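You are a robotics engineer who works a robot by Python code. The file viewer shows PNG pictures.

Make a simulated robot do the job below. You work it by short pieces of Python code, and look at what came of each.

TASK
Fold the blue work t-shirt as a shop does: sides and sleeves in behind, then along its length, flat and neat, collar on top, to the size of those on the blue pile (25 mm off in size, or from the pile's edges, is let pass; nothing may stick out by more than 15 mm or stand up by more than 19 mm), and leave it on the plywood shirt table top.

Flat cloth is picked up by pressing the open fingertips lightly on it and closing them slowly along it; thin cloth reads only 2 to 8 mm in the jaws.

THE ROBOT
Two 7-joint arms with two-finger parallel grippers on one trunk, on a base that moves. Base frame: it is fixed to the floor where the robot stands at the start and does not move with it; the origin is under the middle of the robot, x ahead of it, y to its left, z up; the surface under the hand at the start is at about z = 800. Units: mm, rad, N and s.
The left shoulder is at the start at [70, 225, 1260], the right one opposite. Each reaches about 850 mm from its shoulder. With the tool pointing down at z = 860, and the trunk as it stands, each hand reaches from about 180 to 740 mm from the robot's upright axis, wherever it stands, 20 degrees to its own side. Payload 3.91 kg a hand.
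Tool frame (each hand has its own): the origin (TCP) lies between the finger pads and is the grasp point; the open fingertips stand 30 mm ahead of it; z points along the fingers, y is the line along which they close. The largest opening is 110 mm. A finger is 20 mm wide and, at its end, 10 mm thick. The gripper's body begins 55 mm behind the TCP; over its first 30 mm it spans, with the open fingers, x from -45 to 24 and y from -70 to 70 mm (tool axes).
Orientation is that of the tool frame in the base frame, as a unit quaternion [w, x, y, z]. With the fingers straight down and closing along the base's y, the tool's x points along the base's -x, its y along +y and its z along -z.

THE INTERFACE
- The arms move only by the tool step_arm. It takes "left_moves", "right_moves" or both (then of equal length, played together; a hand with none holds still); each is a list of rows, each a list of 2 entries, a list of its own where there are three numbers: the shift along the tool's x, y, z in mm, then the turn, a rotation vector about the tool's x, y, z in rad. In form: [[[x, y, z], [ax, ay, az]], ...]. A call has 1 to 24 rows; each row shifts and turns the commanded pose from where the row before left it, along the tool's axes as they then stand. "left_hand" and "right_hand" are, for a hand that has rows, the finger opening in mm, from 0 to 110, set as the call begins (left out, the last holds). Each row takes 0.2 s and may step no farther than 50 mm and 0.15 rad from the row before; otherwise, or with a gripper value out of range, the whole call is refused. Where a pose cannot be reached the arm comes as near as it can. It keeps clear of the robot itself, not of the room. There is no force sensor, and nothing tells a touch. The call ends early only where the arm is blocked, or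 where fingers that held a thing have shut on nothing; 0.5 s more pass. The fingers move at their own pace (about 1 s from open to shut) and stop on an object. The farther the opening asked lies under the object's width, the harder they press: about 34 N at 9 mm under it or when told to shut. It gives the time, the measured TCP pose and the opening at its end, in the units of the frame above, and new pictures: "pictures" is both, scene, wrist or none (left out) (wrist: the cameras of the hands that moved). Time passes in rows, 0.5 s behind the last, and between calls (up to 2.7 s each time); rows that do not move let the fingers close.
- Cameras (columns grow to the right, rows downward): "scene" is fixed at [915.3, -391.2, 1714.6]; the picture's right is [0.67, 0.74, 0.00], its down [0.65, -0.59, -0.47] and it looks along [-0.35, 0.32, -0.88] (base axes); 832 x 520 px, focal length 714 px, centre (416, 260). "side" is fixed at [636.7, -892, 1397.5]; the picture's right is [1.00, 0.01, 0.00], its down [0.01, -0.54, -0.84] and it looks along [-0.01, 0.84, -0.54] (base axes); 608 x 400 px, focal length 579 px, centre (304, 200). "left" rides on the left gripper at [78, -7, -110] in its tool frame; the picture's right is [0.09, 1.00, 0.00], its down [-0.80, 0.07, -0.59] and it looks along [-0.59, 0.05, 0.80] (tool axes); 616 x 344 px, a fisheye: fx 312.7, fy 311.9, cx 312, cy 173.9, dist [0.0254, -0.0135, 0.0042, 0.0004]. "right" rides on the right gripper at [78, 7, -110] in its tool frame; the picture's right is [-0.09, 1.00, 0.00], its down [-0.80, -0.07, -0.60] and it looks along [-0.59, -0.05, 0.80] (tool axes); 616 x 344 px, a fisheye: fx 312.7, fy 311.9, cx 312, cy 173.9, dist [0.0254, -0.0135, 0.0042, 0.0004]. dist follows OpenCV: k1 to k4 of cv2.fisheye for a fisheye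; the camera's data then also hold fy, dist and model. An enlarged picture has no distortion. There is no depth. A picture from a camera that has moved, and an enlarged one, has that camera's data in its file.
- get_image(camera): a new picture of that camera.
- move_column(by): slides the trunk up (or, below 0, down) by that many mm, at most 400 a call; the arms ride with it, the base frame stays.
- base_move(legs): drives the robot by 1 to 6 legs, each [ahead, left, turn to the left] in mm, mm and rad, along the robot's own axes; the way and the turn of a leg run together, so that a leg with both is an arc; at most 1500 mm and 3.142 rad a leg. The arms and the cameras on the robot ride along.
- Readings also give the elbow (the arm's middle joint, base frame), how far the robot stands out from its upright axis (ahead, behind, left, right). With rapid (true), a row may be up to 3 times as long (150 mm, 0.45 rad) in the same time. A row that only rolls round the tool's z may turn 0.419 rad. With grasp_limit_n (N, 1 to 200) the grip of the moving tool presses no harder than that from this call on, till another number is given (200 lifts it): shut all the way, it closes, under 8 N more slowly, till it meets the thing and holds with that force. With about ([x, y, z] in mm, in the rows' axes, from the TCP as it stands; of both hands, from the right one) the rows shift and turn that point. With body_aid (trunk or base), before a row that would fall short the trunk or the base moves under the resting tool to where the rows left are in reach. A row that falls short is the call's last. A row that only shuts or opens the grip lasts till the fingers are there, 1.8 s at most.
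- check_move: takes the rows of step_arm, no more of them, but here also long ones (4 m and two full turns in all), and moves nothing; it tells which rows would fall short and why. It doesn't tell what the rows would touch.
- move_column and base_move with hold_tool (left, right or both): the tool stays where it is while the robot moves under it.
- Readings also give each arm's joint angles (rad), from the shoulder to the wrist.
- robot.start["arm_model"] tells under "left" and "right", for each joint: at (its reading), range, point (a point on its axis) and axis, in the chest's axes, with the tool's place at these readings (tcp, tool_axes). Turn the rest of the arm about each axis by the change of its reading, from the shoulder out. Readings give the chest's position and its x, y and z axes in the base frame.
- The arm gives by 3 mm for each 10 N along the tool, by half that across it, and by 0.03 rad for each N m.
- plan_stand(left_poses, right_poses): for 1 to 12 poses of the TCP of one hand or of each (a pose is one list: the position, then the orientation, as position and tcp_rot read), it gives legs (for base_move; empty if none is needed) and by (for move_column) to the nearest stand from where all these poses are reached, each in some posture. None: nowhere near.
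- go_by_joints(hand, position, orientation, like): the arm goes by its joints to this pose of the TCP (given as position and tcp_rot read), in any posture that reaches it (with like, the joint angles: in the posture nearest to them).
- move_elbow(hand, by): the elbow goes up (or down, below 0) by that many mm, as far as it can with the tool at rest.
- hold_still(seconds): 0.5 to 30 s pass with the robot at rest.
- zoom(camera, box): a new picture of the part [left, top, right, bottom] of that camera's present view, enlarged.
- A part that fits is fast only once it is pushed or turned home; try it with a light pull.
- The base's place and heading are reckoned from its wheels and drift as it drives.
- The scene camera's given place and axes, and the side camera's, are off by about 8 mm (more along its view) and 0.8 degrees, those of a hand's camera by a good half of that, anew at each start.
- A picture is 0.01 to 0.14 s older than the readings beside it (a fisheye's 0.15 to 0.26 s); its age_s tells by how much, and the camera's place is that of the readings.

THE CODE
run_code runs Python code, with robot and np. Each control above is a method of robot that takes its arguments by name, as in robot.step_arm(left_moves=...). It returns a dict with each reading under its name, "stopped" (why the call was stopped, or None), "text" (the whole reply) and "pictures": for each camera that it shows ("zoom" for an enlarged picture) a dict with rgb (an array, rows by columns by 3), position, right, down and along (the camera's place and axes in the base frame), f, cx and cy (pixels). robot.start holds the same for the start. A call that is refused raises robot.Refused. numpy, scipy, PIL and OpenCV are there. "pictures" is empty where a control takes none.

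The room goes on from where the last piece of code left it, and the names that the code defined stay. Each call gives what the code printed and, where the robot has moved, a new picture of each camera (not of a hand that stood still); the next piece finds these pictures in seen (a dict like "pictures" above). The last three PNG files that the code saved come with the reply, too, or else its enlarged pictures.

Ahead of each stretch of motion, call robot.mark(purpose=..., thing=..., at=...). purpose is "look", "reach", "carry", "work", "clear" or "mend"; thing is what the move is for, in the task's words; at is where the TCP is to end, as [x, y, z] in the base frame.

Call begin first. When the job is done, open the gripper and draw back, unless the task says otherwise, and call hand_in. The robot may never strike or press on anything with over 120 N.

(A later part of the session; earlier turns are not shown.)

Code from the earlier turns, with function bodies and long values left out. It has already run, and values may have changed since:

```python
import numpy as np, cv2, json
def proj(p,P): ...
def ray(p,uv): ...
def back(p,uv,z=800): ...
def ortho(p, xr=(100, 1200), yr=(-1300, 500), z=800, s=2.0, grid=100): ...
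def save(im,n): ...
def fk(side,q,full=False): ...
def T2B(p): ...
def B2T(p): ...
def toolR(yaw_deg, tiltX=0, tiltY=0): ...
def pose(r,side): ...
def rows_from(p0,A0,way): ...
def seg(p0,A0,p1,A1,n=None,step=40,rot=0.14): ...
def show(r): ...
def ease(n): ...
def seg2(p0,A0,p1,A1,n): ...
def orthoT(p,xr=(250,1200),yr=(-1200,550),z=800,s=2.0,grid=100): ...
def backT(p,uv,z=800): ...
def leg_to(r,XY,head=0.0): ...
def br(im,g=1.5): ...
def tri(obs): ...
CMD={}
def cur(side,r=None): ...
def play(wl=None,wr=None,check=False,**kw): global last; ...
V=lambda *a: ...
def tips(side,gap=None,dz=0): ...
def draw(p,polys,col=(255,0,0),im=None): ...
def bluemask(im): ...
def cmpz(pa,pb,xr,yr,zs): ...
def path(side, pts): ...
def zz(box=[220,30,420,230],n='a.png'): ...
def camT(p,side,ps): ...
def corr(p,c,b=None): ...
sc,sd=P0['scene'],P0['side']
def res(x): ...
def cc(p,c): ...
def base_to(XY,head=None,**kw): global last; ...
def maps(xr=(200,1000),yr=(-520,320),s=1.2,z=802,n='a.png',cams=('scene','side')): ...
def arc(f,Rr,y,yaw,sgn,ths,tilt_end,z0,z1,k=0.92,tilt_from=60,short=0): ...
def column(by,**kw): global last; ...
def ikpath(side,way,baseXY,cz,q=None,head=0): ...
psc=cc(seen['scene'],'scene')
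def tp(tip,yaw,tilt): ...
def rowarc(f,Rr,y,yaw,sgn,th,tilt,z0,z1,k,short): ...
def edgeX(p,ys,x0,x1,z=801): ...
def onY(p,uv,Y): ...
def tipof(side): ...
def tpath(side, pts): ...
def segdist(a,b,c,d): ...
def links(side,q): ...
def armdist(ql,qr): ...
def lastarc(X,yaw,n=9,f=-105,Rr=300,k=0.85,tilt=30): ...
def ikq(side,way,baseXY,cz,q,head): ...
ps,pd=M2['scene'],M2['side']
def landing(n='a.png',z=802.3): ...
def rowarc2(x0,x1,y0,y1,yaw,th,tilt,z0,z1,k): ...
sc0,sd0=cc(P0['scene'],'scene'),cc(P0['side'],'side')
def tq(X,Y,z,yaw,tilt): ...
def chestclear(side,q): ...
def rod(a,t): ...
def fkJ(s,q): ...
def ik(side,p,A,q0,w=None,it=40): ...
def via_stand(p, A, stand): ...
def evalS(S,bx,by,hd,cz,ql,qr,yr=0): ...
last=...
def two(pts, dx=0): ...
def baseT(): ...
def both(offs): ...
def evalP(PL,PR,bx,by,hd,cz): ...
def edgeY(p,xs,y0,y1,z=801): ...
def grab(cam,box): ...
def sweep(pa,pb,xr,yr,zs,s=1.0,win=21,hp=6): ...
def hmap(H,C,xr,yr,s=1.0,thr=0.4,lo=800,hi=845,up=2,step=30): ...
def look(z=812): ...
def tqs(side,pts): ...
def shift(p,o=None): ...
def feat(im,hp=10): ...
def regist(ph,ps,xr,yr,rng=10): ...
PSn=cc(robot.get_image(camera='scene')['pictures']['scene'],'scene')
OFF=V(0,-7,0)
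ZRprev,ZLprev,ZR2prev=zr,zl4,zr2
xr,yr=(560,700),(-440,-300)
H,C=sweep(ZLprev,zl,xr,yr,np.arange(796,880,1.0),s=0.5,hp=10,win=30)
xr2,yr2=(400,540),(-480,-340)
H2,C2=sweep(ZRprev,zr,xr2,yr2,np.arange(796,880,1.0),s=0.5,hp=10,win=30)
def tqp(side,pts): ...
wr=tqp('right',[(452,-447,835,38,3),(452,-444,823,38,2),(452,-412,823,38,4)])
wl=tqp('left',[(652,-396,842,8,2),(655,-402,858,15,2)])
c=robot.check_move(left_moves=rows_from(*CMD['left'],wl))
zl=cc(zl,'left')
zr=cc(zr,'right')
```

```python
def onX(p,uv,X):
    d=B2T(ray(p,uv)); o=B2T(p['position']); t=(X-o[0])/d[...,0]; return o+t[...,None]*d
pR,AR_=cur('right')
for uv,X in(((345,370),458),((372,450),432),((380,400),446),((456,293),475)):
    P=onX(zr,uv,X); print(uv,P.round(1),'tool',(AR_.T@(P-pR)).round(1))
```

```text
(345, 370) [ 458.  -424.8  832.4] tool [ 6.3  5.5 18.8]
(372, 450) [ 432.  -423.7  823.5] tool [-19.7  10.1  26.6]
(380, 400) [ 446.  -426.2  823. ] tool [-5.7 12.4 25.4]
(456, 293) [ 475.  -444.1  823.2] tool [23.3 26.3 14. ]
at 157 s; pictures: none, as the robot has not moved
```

```python
r=play(None,tqp('right',[(451,-389,827.5,38,4)]))
zr=grab('right',[200,20,420,240]); A1=br(zr['rgb'],1.8)
r=play(None,[CMD['right']]*6,right_hand=0,grasp_limit_n=20)
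zr=grab('right',[200,20,420,240]); save(np.hstack([A1,br(zr['rgb'],1.8)]),'a.png')
zs=grab('scene',[0,280,200,520]); save(br(zs['rgb'],1.8),'c.png')
```

```text
t 157.8 stopped None
left T [ 654.1 -411.2  887.2] yaw 0.0 z [ 0.005  0.261 -0.965] gap 3.6 q [1.836, 0.326, -2.18, 1.587, -1.314, 0.283, 0.14] elb [ 626. -222. 1277.]
right T [ 451.3 -407.9  851. ] yaw 0.2 z [-0.004  0.619 -0.786] gap 30.4 q [1.47, 0.473, -1.984, 1.965, -0.651, 0.161, -0.672] elb [ 288. -779. 1176.]
base T [ 166.6 -306.6] head -30.56 chest z 1211.9 stands [580.0, 260.0, 380.0, 420.0]
left meas-cmd [-0.9 -1.4  0.2] [ 0.15 -0.31  0.03]
right meas-cmd [ 0.3 -0.4 -0.1] [0.21 0.14 0.18]
t 160.6 stopped None
left T [ 654.  -411.3  887.2] yaw 0.0 z [ 0.005  0.261 -0.965] gap 3.6 q [1.836, 0.326, -2.18, 1.587, -1.314, 0.283, 0.14] elb [ 626. -222. 1277.]
right T [ 451.1 -408.   850.6] yaw 0.1 z [-0.     0.619 -0.785] gap 4.4 q [1.468, 0.475, -1.986, 1.967, -0.648, 0.157, -0.677] elb [ 287. -779. 1176.]
base T [ 166.6 -306.6] head -30.56 chest z 1212.0 stands [580.0, 260.0, 380.0, 420.0]
left meas-cmd [-1.  -1.6  0.2] [ 0.15 -0.31  0.03]
right meas-cmd [ 0.1 -0.5 -0.5] [ 0.25 -0.07  0.11]
at 161 s; pictures: scene, right, side, a.png, c.png
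```

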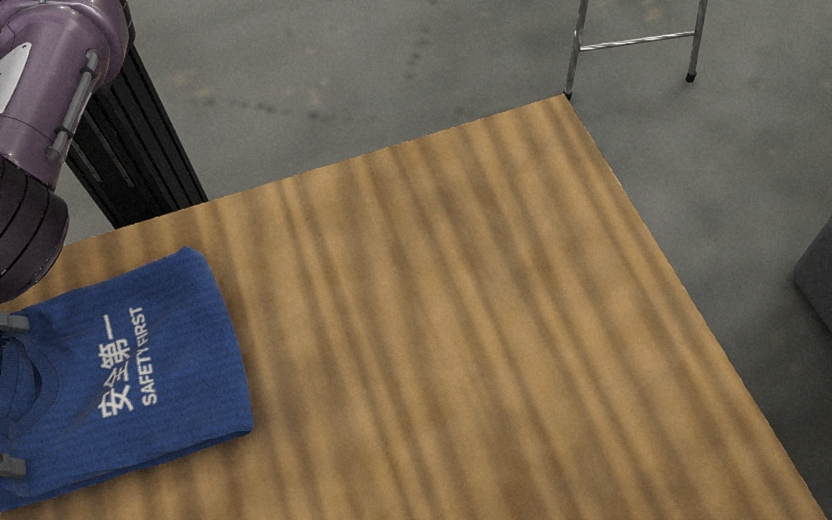

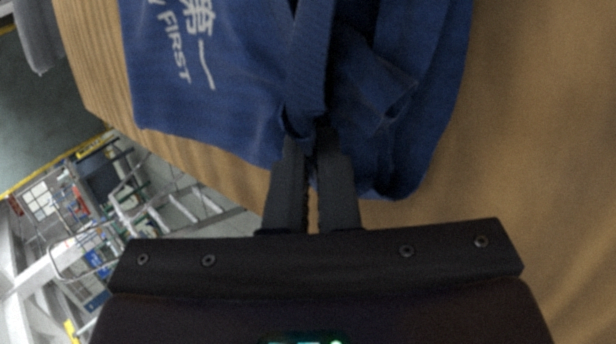

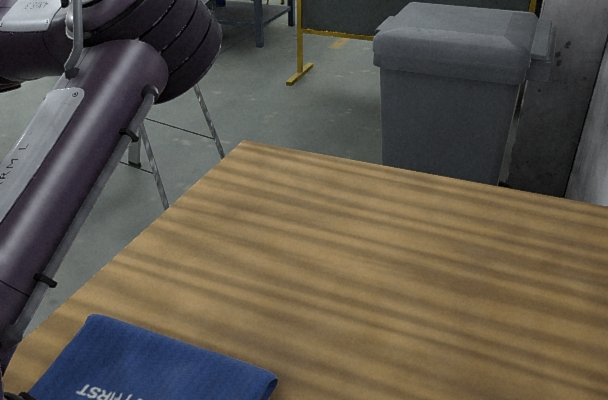

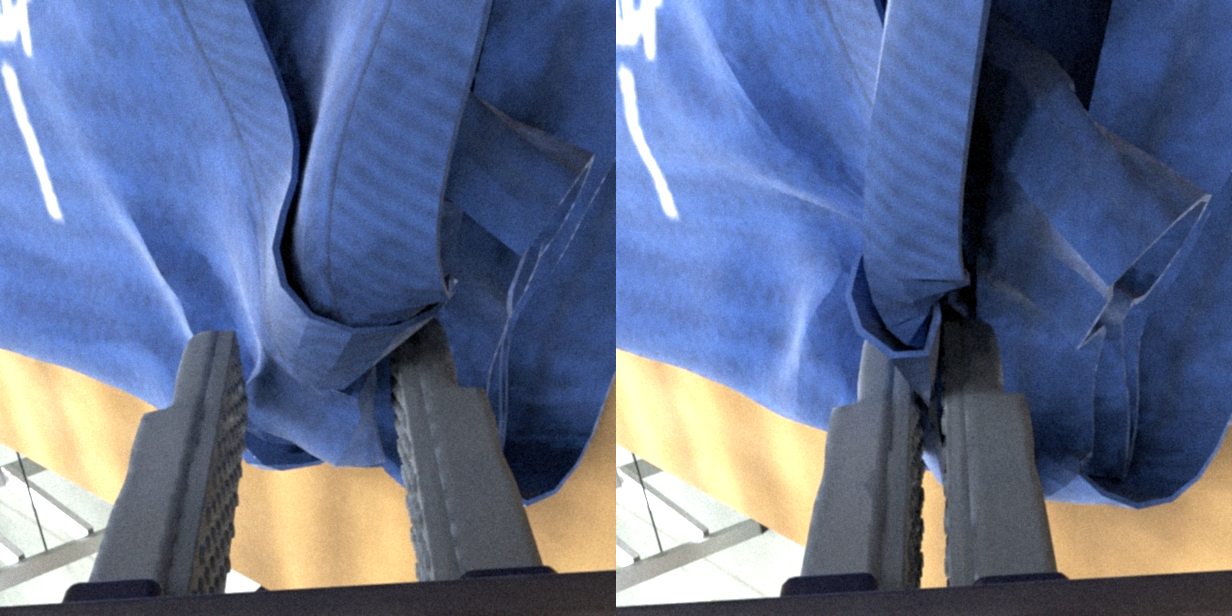

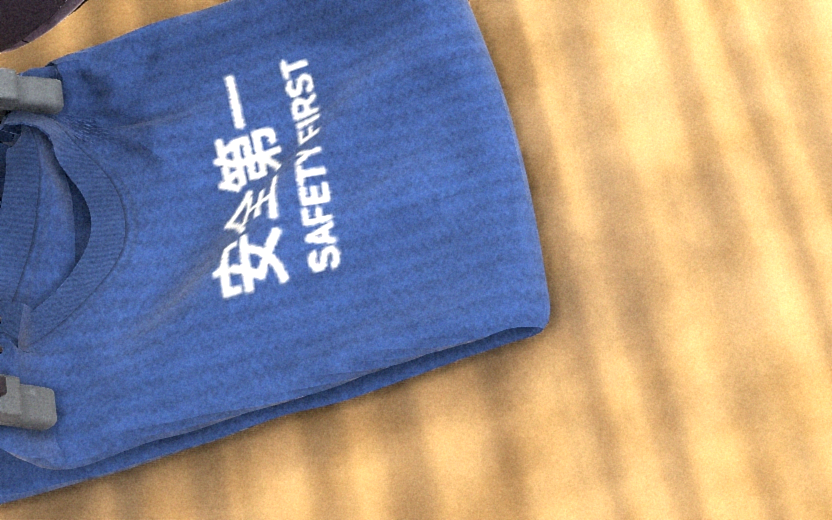

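```python
r=play(None,tqp('right',[(451,-392,845,32,2),(451,-392,862,26,2)]))
zr=grab('right',[200,0,480,240]); save(br(zr['rgb'],1.8),'a.png')
zs=grab('scene',[0,280,200,520]); save(br(zs['rgb'],1.8),'c.png')
zl=grab('left',[330,120,480,260]); save(br(zl['rgb'],1.8),'b.png')
```

```text
t 162.0 stopped None
left T [ 654.1 -411.1  887.2] yaw 0.0 z [ 0.005  0.261 -0.965] gap 3.6 q [1.836, 0.326, -2.18, 1.587, -1.314, 0.283, 0.14] elb [ 626. -222. 1277.]
right T [ 451.  -405.1  888.3] yaw 0.1 z [ 0.003  0.443 -0.897] gap 4.4 q [1.613, 0.365, -1.915, 2.051, -0.845, 0.079, -0.454] elb [ 316. -759. 1217.]
base T [ 166.5 -306.5] head -30.56 chest z 1211.9 stands [580.0, 260.0, 380.0, 380.0]
left meas-cmd [-0.9 -1.3  0.2] [ 0.15 -0.31  0.03]
right meas-cmd [ 0.   0.1 -0.7] [ 0.28 -0.25  0.1 ]
at 163 s; pictures: scene, right, side, a.png, c.png, b.png
```

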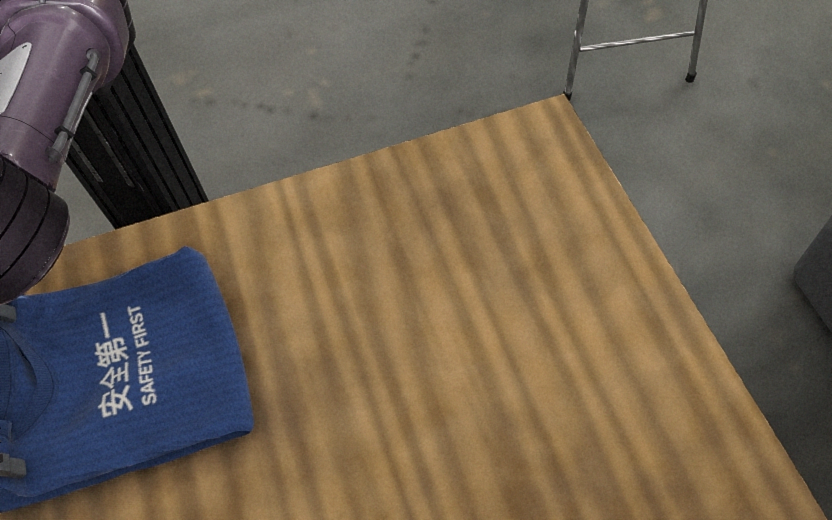

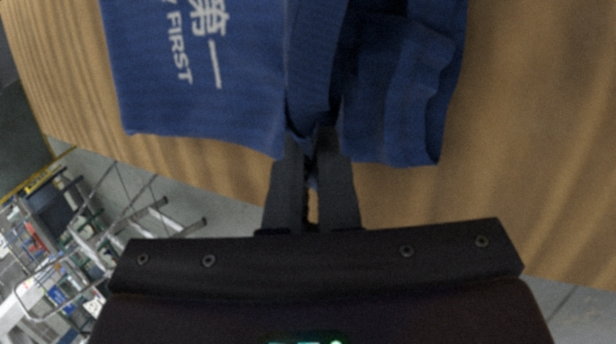

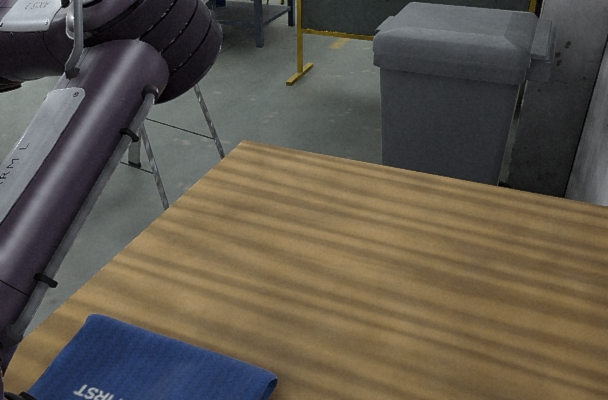

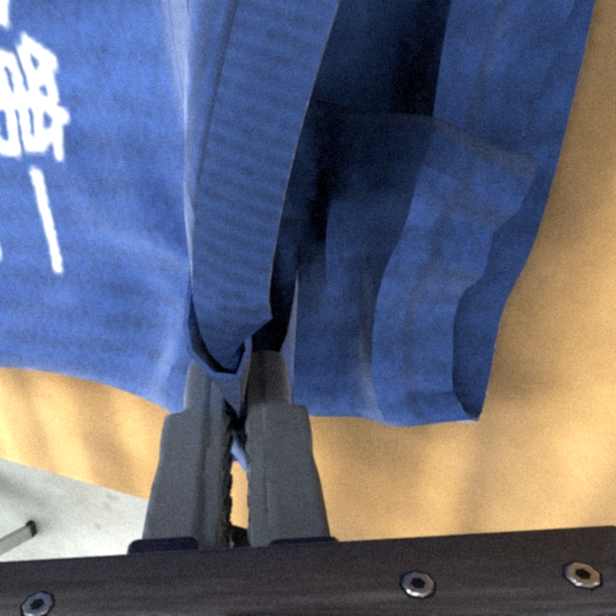

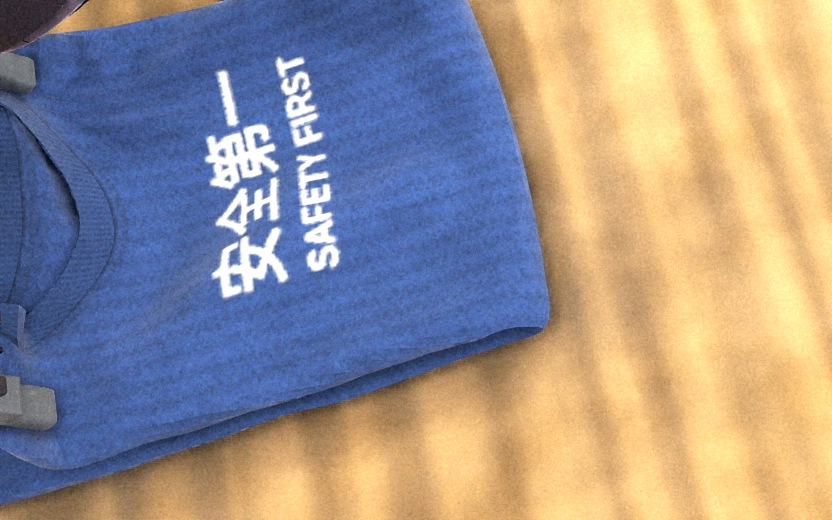

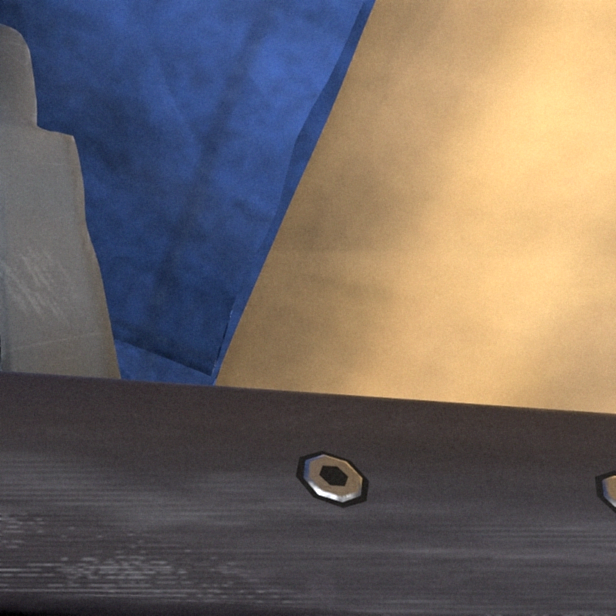

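```python
P=[(-392,880,22),(-386,905,19),(-376,932,16),(-362,958,13),(-346,982,10),(-328,1002,7),(-310,1015,5)]
wl=[tq(655,y-4+ (4 if i>1 else -4),z,0,min(t,15)) for i,(y,z,t) in enumerate(P)]; wr=[tq(450,y,z,0,t) for y,z,t in P]
c=robot.check_move(left_moves=rows_from(*CMD['left'],wl),right_moves=rows_from(*CMD['right'],wr)); print(c['text'])
if 'every row' in c['text']:
    robot.mark(purpose='mend',thing='open the last fold of the blue work t-shirt',at=T2B([655,195,885]).tolist())
    r=play(wl,wr)
    if min(last['left_finger_gap'],last['right_finger_gap'])>2:
        b=baseT(); r=base_to((b[0]-3,b[1]+415))
    M2=maps(xr=(330,800),n='b.png',z=803)
    zc=grab('side',[110,100,430,400]); save(br(zc['rgb'],1.8),'c.png')
```

```text
every row is in reach
t 166.0 stopped None
left T [ 654.5 -313.7 1044.7] yaw -0.1 z [ 0.001  0.09  -0.996] gap 3.6 q [2.442, 0.752, -2.316, 2.039, -1.326, 0.496, 0.051] elb [ 577.  -61. 1378.]
right T [ 449.2 -311.  1044.5] yaw 0.0 z [ 0.001  0.09  -0.996] gap 4.4 q [2.107, -0.143, -1.573, 1.915, -1.201, 0.457, 0.065] elb [ 363. -611. 1361.]
base T [ 166.5 -306.5] head -30.45 chest z 1211.0 stands [520.0, 260.0, 500.0, 280.0]
left meas-cmd [-0.5 -1.1 -0.2] [ 0.15 -0.07 -0.13]
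right meas-cmd [-0.8  1.6 -0.4] [ 0.15 -0.08  0.01]
leg [-212.874  356.257    0.   ]
t 169.3 stopped None
left T [ 650.2  103.8 1044.7] yaw -0.5 z [ 0.002  0.09  -0.996] gap 3.6 q [2.442, 0.752, -2.316, 2.039, -1.326, 0.496, 0.051] elb [ 574.  356. 1378.]
right T [ 445.1  107.6 1044. ] yaw -0.5 z [ 0.002  0.088 -0.996] gap 4.4 q [2.105, -0.143, -1.574, 1.915, -1.201, 0.456, 0.065] elb [ 357. -192. 1361.]
base T [164.6 113.5] head -30.5 chest z 1211.0 stands [520.0, 260.0, 500.0, 280.0]
at 170 s; pictures: scene, right, left, side, b.png, c.png
```

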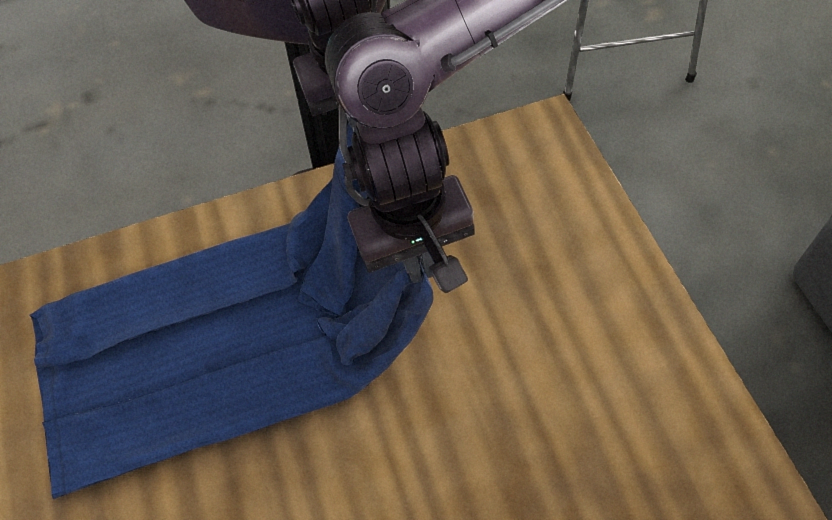

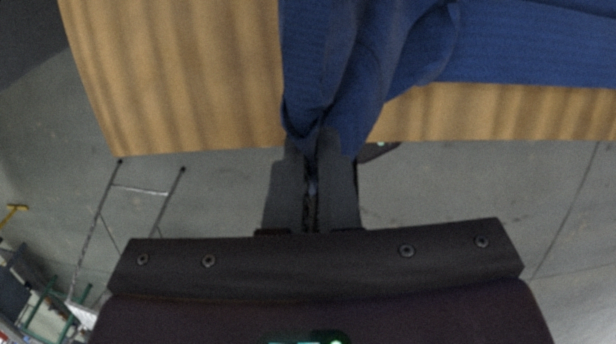

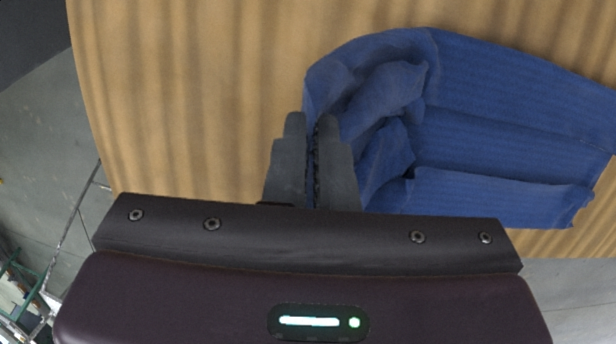

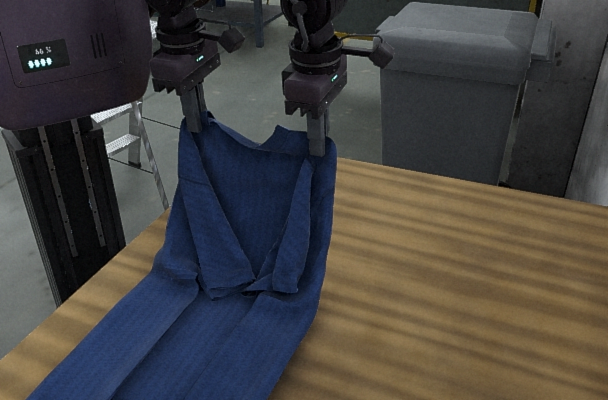

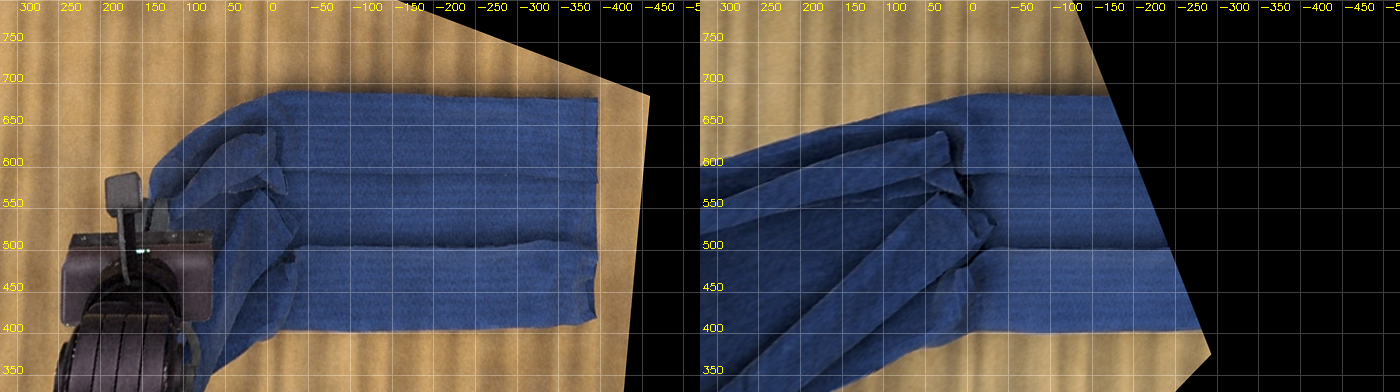

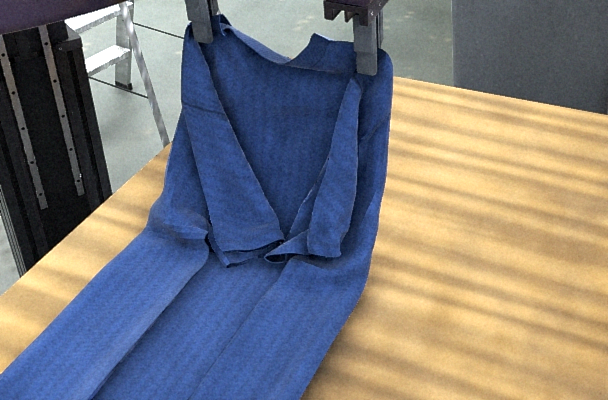

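```python
r=base_to((122,192),hold_tool='both')
tl,tr=tipof('left'),tipof('right'); print(tl,tr)
P=[(130,1000,3),(155,980,1),(180,955,0),(204,925,0),(226,892,0),(244,860,0),(255,835,0),(260,820,0)]
wl=[tq(653,y-6,z,0,t) for y,z,t in P]; wr=[tq(446,y,z,0,t) for y,z,t in P]
c=robot.check_move(left_moves=rows_from(*CMD['left'],wl),right_moves=rows_from(*CMD['right'],wr)); print(c['text'])
if 'every row' in c['text']:
    r=play(wl,wr)
    M2=maps(xr=(330,800),yr=(-450,390),n='b.png',z=805)
    zc=grab('side',[130,130,410,370]); save(br(zc['rgb'],1.8),'c.png')
    zs=grab('scene',[250,170,540,400]); save(br(zs['rgb'],1.8),'a.png')
```

```text
leg [-76.523  46.025   0.   ]
t 172.3 stopped None
left T [ 650.7  102.6 1044.5] yaw -0.6 z [ 0.002  0.09  -0.996] gap 3.6 q [2.283, 0.494, -2.265, 1.698, -1.292, 0.565, -0.002] elb [ 546.  350. 1379.]
right T [ 445.8  106.7 1043.7] yaw -0.5 z [ 0.002  0.09  -0.996] gap 4.4 q [2.096, 0.04, -1.689, 1.894, -1.204, 0.476, -0.171] elb [ 294. -164. 1360.]
base T [122. 188.] head -31.13 chest z 1210.9 stands [600.0, 260.0, 430.0, 280.0]
[ 650.74323781  105.32648093 1014.62096218] [ 445.88889966  109.42941154 1013.82100802]
right hand would fall short: row 4, 5, 6, 7, 8 (row 4: the arm would meet the robot's body; short by 10.0 mm and 0.0 rad; no clear posture reaches the last pose from here; it does with the base 0.0 mm ahead and 100.0 to the left; it does with the tool turned by [0.244, -0.087, 0.0] rad about the base axes; with body_aid the robot looks for a place from which the rows are in reach)
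at 173 s; pictures: scene, side
```

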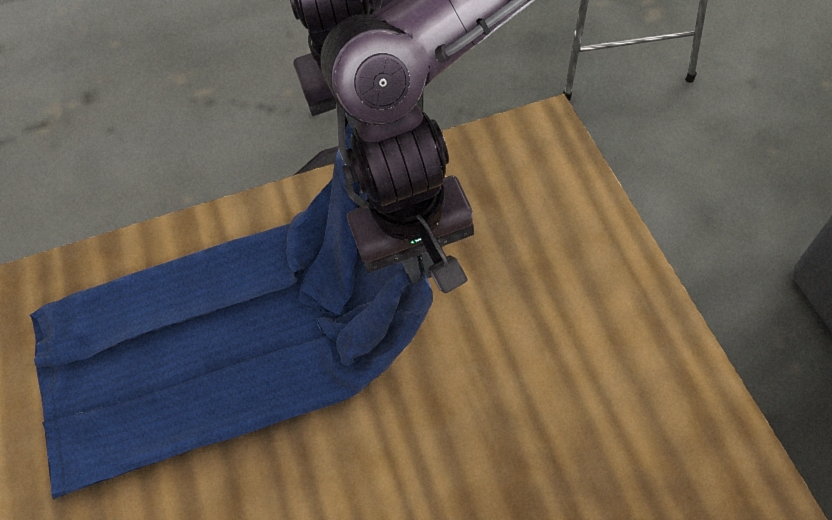

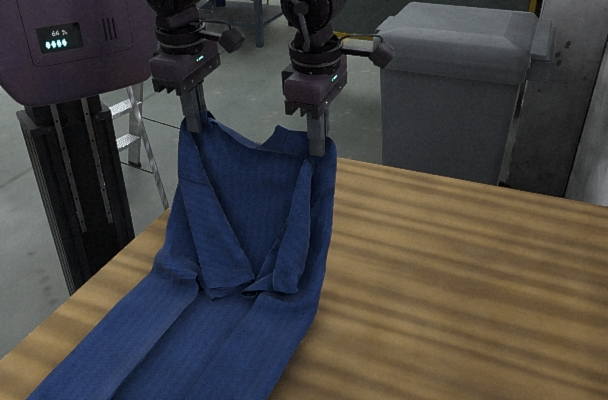

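```python
r=base_to((100,238),-21,hold_tool='both')
wl=[tq(653,y-6,z,0,t) for y,z,t in P]; wr=[tq(446,y,z,0,t) for y,z,t in P]
c=robot.check_move(left_moves=rows_from(*CMD['left'],wl),right_moves=rows_from(*CMD['right'],wr)); print(c['text'])
if 'every row' in c['text']:
    r=play(wl,wr)
    M2=maps(xr=(330,800),yr=(-450,390),n='b.png',z=805)
    zc=grab('side',[130,130,410,370]); save(br(zc['rgb'],1.8),'c.png')
    zs=grab('scene',[250,170,540,400]); save(br(zs['rgb'],1.8),'a.png')
```

```text
leg [-41.794  35.26    0.177]
t 175.1 stopped None
left T [ 650.1  102.6 1044.7] yaw -0.4 z [ 0.002  0.09  -0.996] gap 3.6 q [2.131, 0.037, -2.232, 1.215, -1.288, 0.723, -0.155] elb [ 487.  331. 1360.]
right T [ 445.6  106.1 1043.7] yaw -0.4 z [ 0.003  0.092 -0.996] gap 4.4 q [2.089, 0.36, -1.765, 2.018, -1.253, 0.449, -0.223] elb [ 290. -163. 1350.]
base T [ 98.4 241.5] head -20.48 chest z 1211.0 stands [660.0, 260.0, 300.0, 380.0]
every row is in reach
t 177.9 stopped None
left T [653.  255.2 850.5] yaw -0.1 z [ 0.    -0.002 -1.   ] gap 3.6 q [1.768, 0.607, -2.183, 1.583, -1.066, 0.152, -0.243] elb [ 537.  486. 1249.]
right T [447.7 259.3 850.1] yaw 0.0 z [-0.004 -0.001 -1.   ] gap 4.4 q [1.747, -0.318, -2.026, 1.587, -1.058, 0.157, -0.026] elb [ 384.   13. 1251.]
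base T [ 98.3 241.6] head -20.48 chest z 1210.6 stands [610.0, 260.0, 460.0, 290.0]
left meas-cmd [0.  1.2 0.5] [-0.11 -0.02 -0.08]
right meas-cmd [ 1.7 -0.7  0.1] [-0.04  0.23  0.03]
at 178 s; pictures: scene, right, left, side, b.png, c.png, a.png
```

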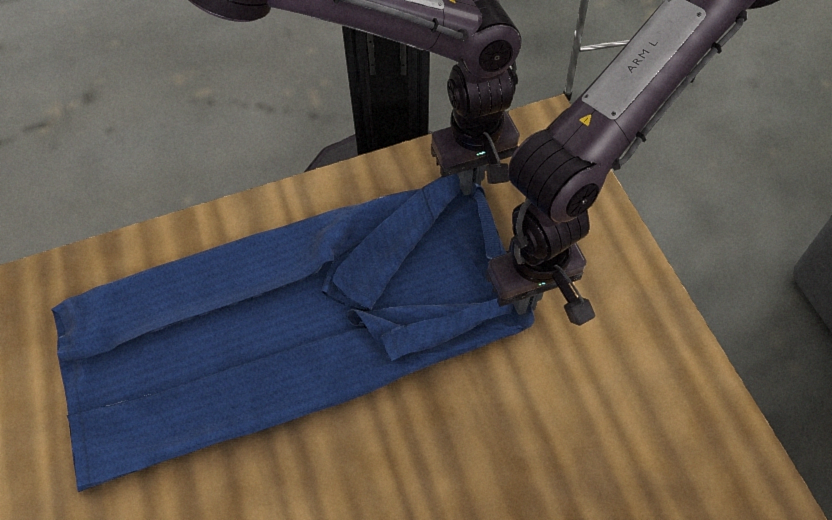

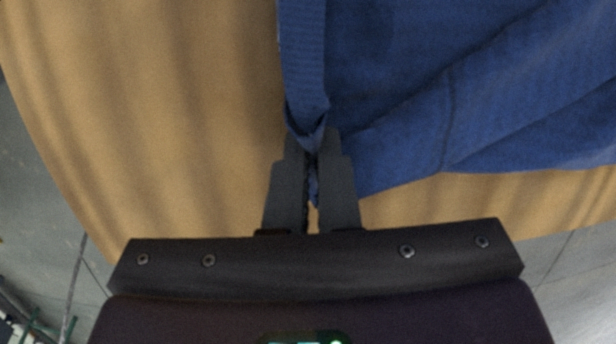

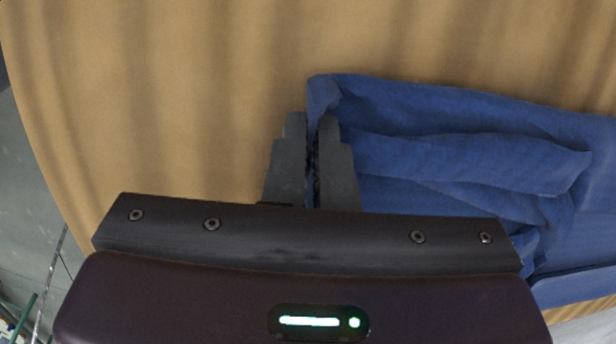

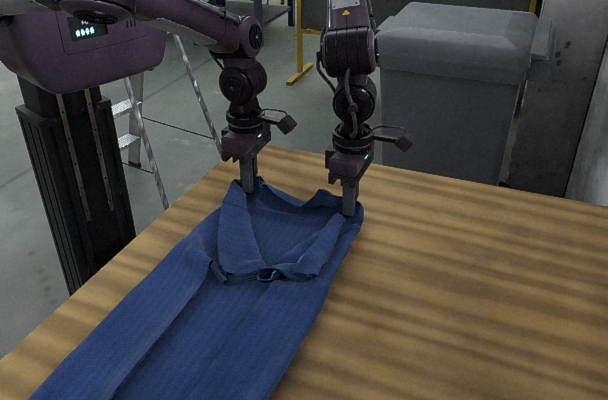

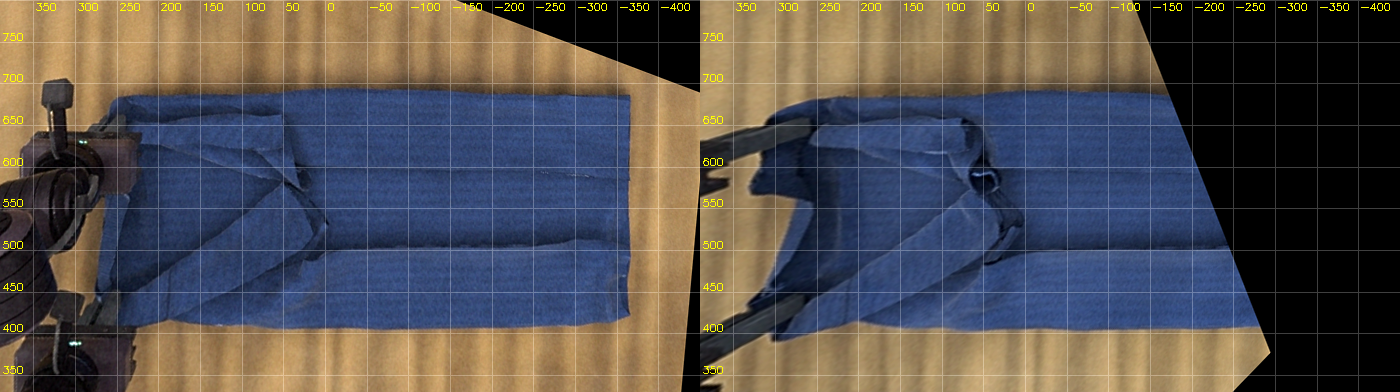

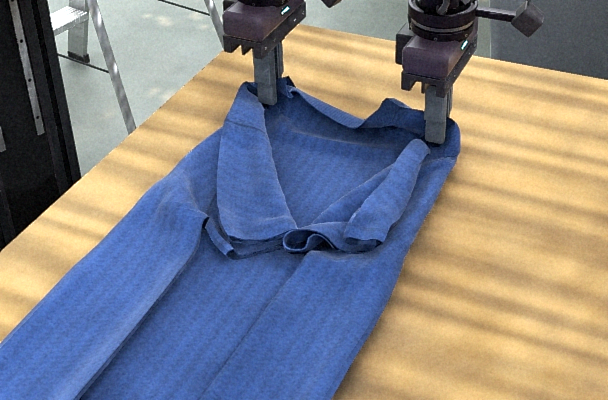

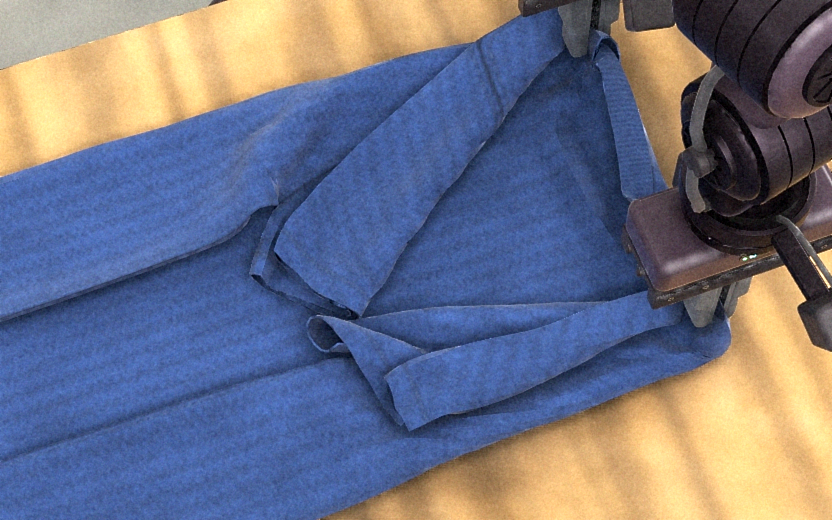

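```python
ZS=grab('scene',[310,235,440,375]); ZD=grab('side',[195,205,345,300])
save(br(ZS['rgb'],1.8),'a.png'); save(br(ZD['rgb'],1.8),'c.png')
xr,yr=(400,700),(-40,240)
H,C=sweep(ZS,ZD,xr,yr,np.arange(798,850,1.0),s=0.67,hp=8,win=21)
save(np.hstack([hmap(H,C,xr,yr,hi=840,thr=.4,step=20),br(orthoT(ZS,xr,yr,815,0.335,20),1.8)[:896]]) if False else hmap(H,C,xr,yr,hi=840,thr=.4,step=20),'b.png')
```

```text
at 178 s; pictures: a.png, c.png, b.png
```

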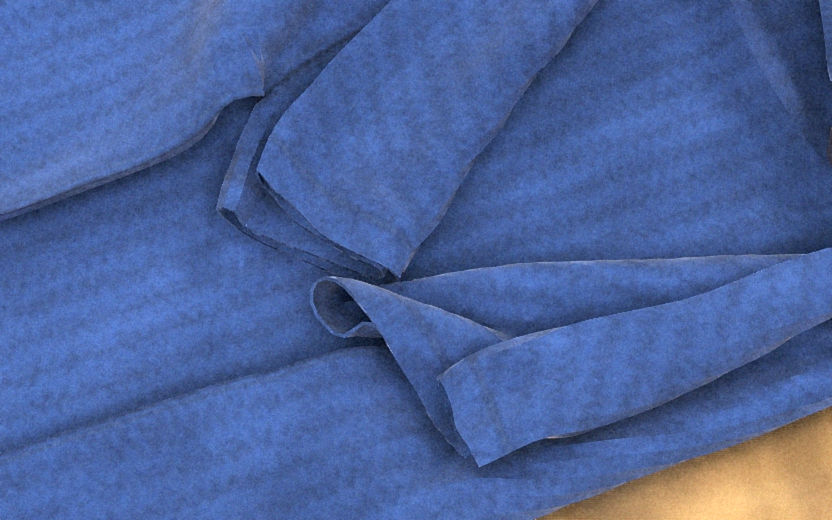

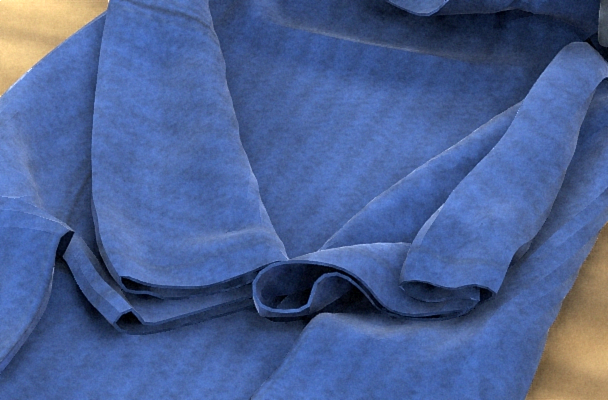

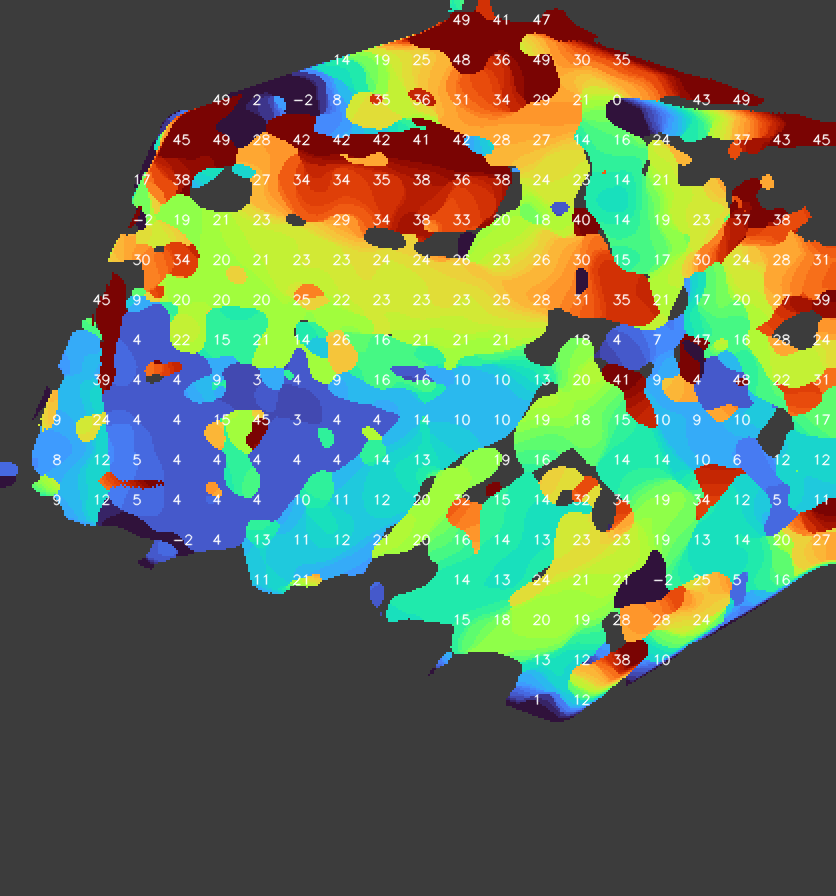

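```python
print(CMD)
print(baseT())
```

```text
{'left': (array([653., 254., 850.]), array([[ 1.,  0.,  0.],
       [ 0., -1.,  0.],
       [ 0.,  0., -1.]])), 'right': (array([446., 260., 850.]), array([[ 1.,  0.,  0.],
       [ 0., -1.,  0.],
       [ 0.,  0., -1.]]))}
[ 98.30067438 241.56545162]
at 178 s; pictures: none, as the robot has not moved
```

```python
P={c:cc(robot.get_image(camera=c)['pictures'][c],c) for c in ('scene','side','left','right')}
save(br(P['scene']['rgb'],1.2),'a.png')
save(br(P['side']['rgb'],1.2),'b.png')
save(np.hstack([br(orthoT(P[c],xr=(330,780),yr=(-420,350),s=1.0,z=812,grid=50),1.25) for c in ('scene','side')]),'c.png')
```

```text
at 178 s; pictures: a.png, b.png, c.png
```

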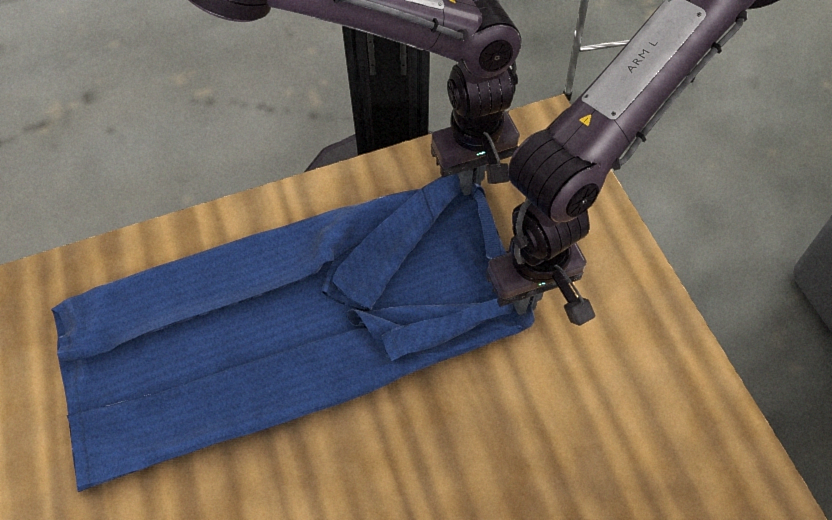

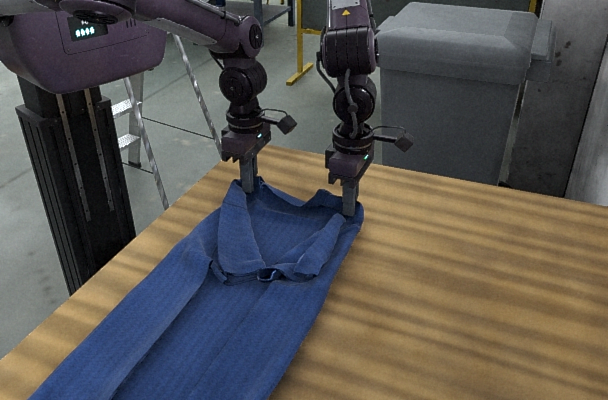

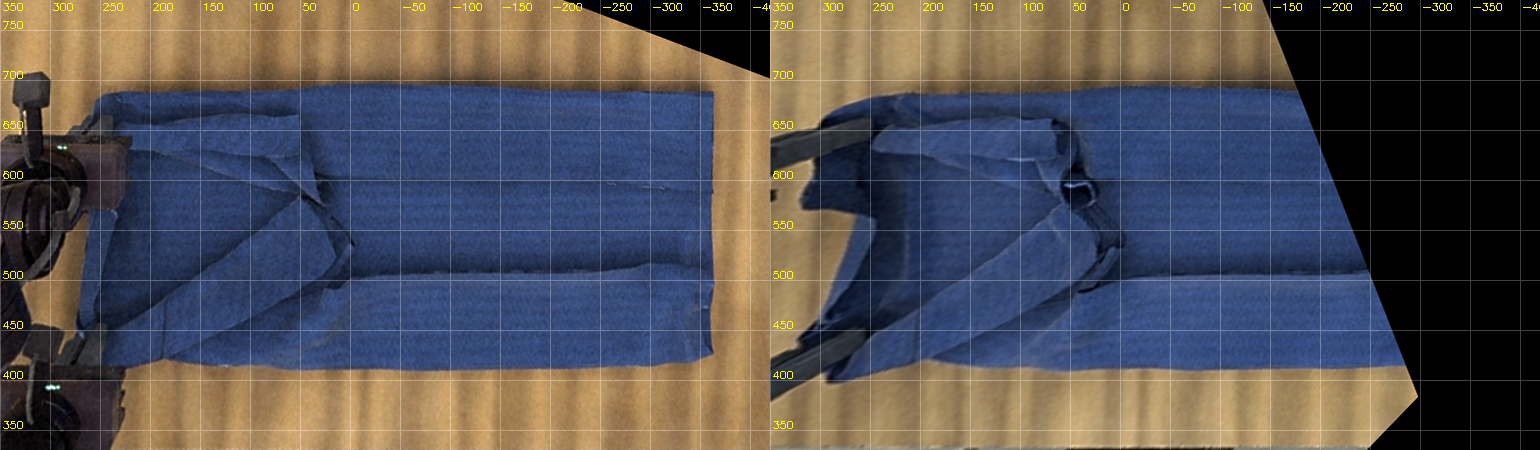

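```python
ZS=grab('scene',[300,160,560,380]); ZD=grab('side',[180,165,380,305])
save(br(ZS['rgb'],1.6),'a.png'); save(br(ZD['rgb'],1.6),'b.png')
print(ZS['rgb'].shape, ZD['rgb'].shape)
save(np.hstack([br(P['left']['rgb'],1.3),br(P['right']['rgb'],1.3)]),'c.png')
```

```text
(520, 832, 3) (400, 608, 3)
at 178 s; pictures: a.png, b.png, c.png
```

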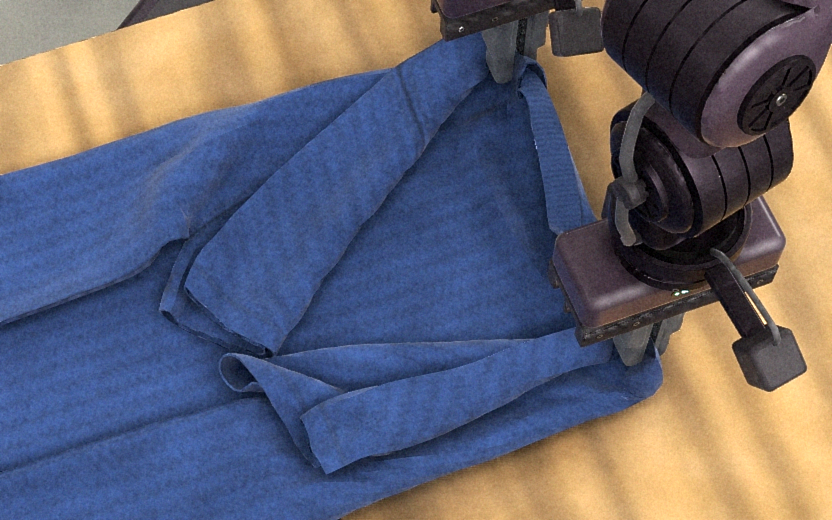

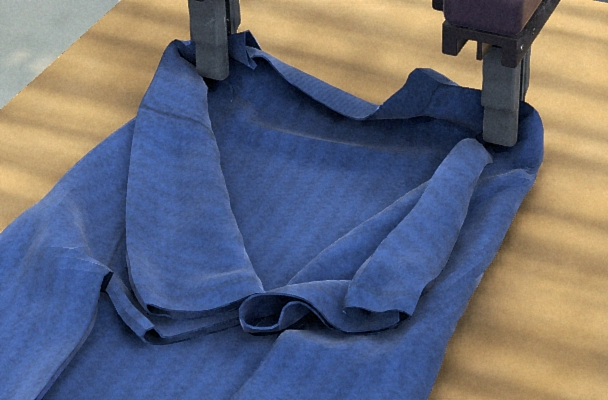

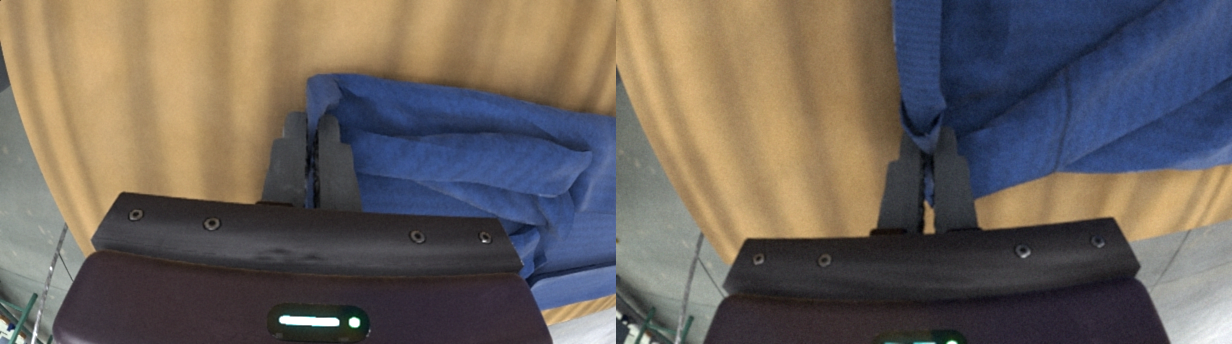

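```python
def ispic(v): return isinstance(v,dict) and 'rgb' in v
names=[]
for k,v in list(globals().items()):
    if ispic(v): names.append((k,v['rgb'].shape,round(v.get('f',0))))
    elif isinstance(v,dict) and any(ispic(x) for x in v.values()): names.append((k,list(v.keys())))
print(names)
print(robot.start['text'][:3000])
```

```text
[('seen', ['scene', 'right', 'left', 'side']), ('P0', ['scene', 'right', 'left', 'side']), ('Z1', (520, 832, 3), 2185), ('PL1', (344, 616, 3), 313), ('PR2', (344, 616, 3), 313), ('PL2', (344, 616, 3), 313), ('ZP', (616, 616, 3), 502), ('ZPa', (616, 616, 3), 1594), ('ZPb', (616, 616, 3), 723), ('ZL', (616, 616, 3), 854), ('ZR', (616, 616, 3), 1574), ('PL3', (344, 616, 3), 313), ('PR3', (344, 616, 3), 313), ('ZL3', (616, 616, 3), 867), ('ZR3', (616, 616, 3), 867), ('PL4', (344, 616, 3), 313), ('PR4', (344, 616, 3), 313), ('ZL4', (616, 616, 3), 867), ('ZR4', (616, 616, 3), 867), ('S5', ['scene', 'right', 'left', 'side']), ('sc', (520, 832, 3), 714), ('sd', (400, 608, 3), 579), ('zp', (616, 616, 3), 502), ('zpa', (616, 616, 3), 1594), ('M', ['left', 'right']), ('Mh', ['left', 'right', 'scene', 'side']), ('pl', (344, 616, 3), 313), ('psc', (520, 832, 3), 714), ('M2', ['scene', 'side']), ('za', (616, 616, 3), 436), ('zb', (616, 616, 3), 291), ('zc', (400, 608, 3), 965), ('zd', (400, 608, 3), 1174), ('zb_', (616, 616, 3), 800), ('za_', (616, 616, 3), 713), ('zc_', (400, 608, 3), 2106), ('zd_', (520, 832, 3), 1486), ('ps', (520, 832, 3), 714), ('pd', (400, 608, 3), 579), ('zr', (616, 616, 3), 568), ('zs', (520, 832, 3), 1615), ('zl', (616, 616, 3), 1120), ('zb2', (616, 616, 3), 711), ('zpb', (616, 616, 3), 723), ('sc0', (520, 832, 3), 714), ('sd0', (400, 608, 3), 579), ('P', ['scene', 'side', 'left', 'right']), ('ZA', (616, 616, 3), 509), ('ZB',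 (616, 616, 3), 509), ('zc2', (520, 832, 3), 3096), ('zc3', (520, 832, 3), 3096), ('PLn', (344, 616, 3), 313), ('PSn', (520, 832, 3), 714), ('PRn', (344, 616, 3), 313), ('zl2', (616, 616, 3), 416), ('zl3', (616, 616, 3), 260), ('zs2', (520, 832, 3), 1281), ('zl4', (616, 616, 3), 1092), ('zr2', (616, 616, 3), 418), ('ZRprev', (616, 616, 3), 754), ('ZLprev', (616, 616, 3), 1092), ('ZR2prev', (616, 616, 3), 418), ('ZS', (520, 832, 3), 1688), ('ZD', (400, 608, 3), 1654)]
time: 0.0
left_position: [560.6, 91.3, 1089.9]
left_tcp_rot: [0.0, 0.0, 1.0, 0.0]
left_finger_gap: 110.0
left_joint angles: [2.101, 0.239, -2.124, 1.351, -1.279, 0.586, 2.625]
left_elbow: [330.0, 279.0, 1401.0]
right_position: [386.4, -364.5, 1066.8]
right_tcp_rot: [-0.001, 0.0, 1.0, 0.001]
right_finger_gap: 110.0
right_joint angles: [-0.269, 2.049, 0.272, 2.112, -1.295, 0.374, 2.293]
right_elbow: [126.0, -489.0, 1393.0]
trunk travel left (down, up): [-755.0, 185.0]
robot x, y, heading: [0.2, -3.4, 0.001]
stands out: [610.0, 260.0, 360.0, 570.0]
chest position: [5.0, -1.8, 1260.2]
chest axes: [[1.0, 0.0, -0.004], [0.0, 1.0, 0.0014], [0.004, -0.0014, 1.0]]
at 178 s; pictures: none, as the robot has not moved
```

```python
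ims=[]
for k,p in [('M2',M2['scene']),('sc',sc),('psc',psc),('ps',ps),('sc0',sc0),('PSn',PSn)]:
    im=br(orthoT(p,xr=(330,780),yr=(-420,380),s=1.3,z=804,grid=50),1.3); cv2.putText(im,k,(200,30),0,0.8,(255,255,255),2); ims.append(im)
save(np.vstack([np.hstack(ims[0:2]),np.hstack(ims[2:4]),np.hstack(ims[4:6])]),'a.png')
print(OFF)
```

```text
[ 0. -7.  0.]
at 178 s; pictures: a.png
```

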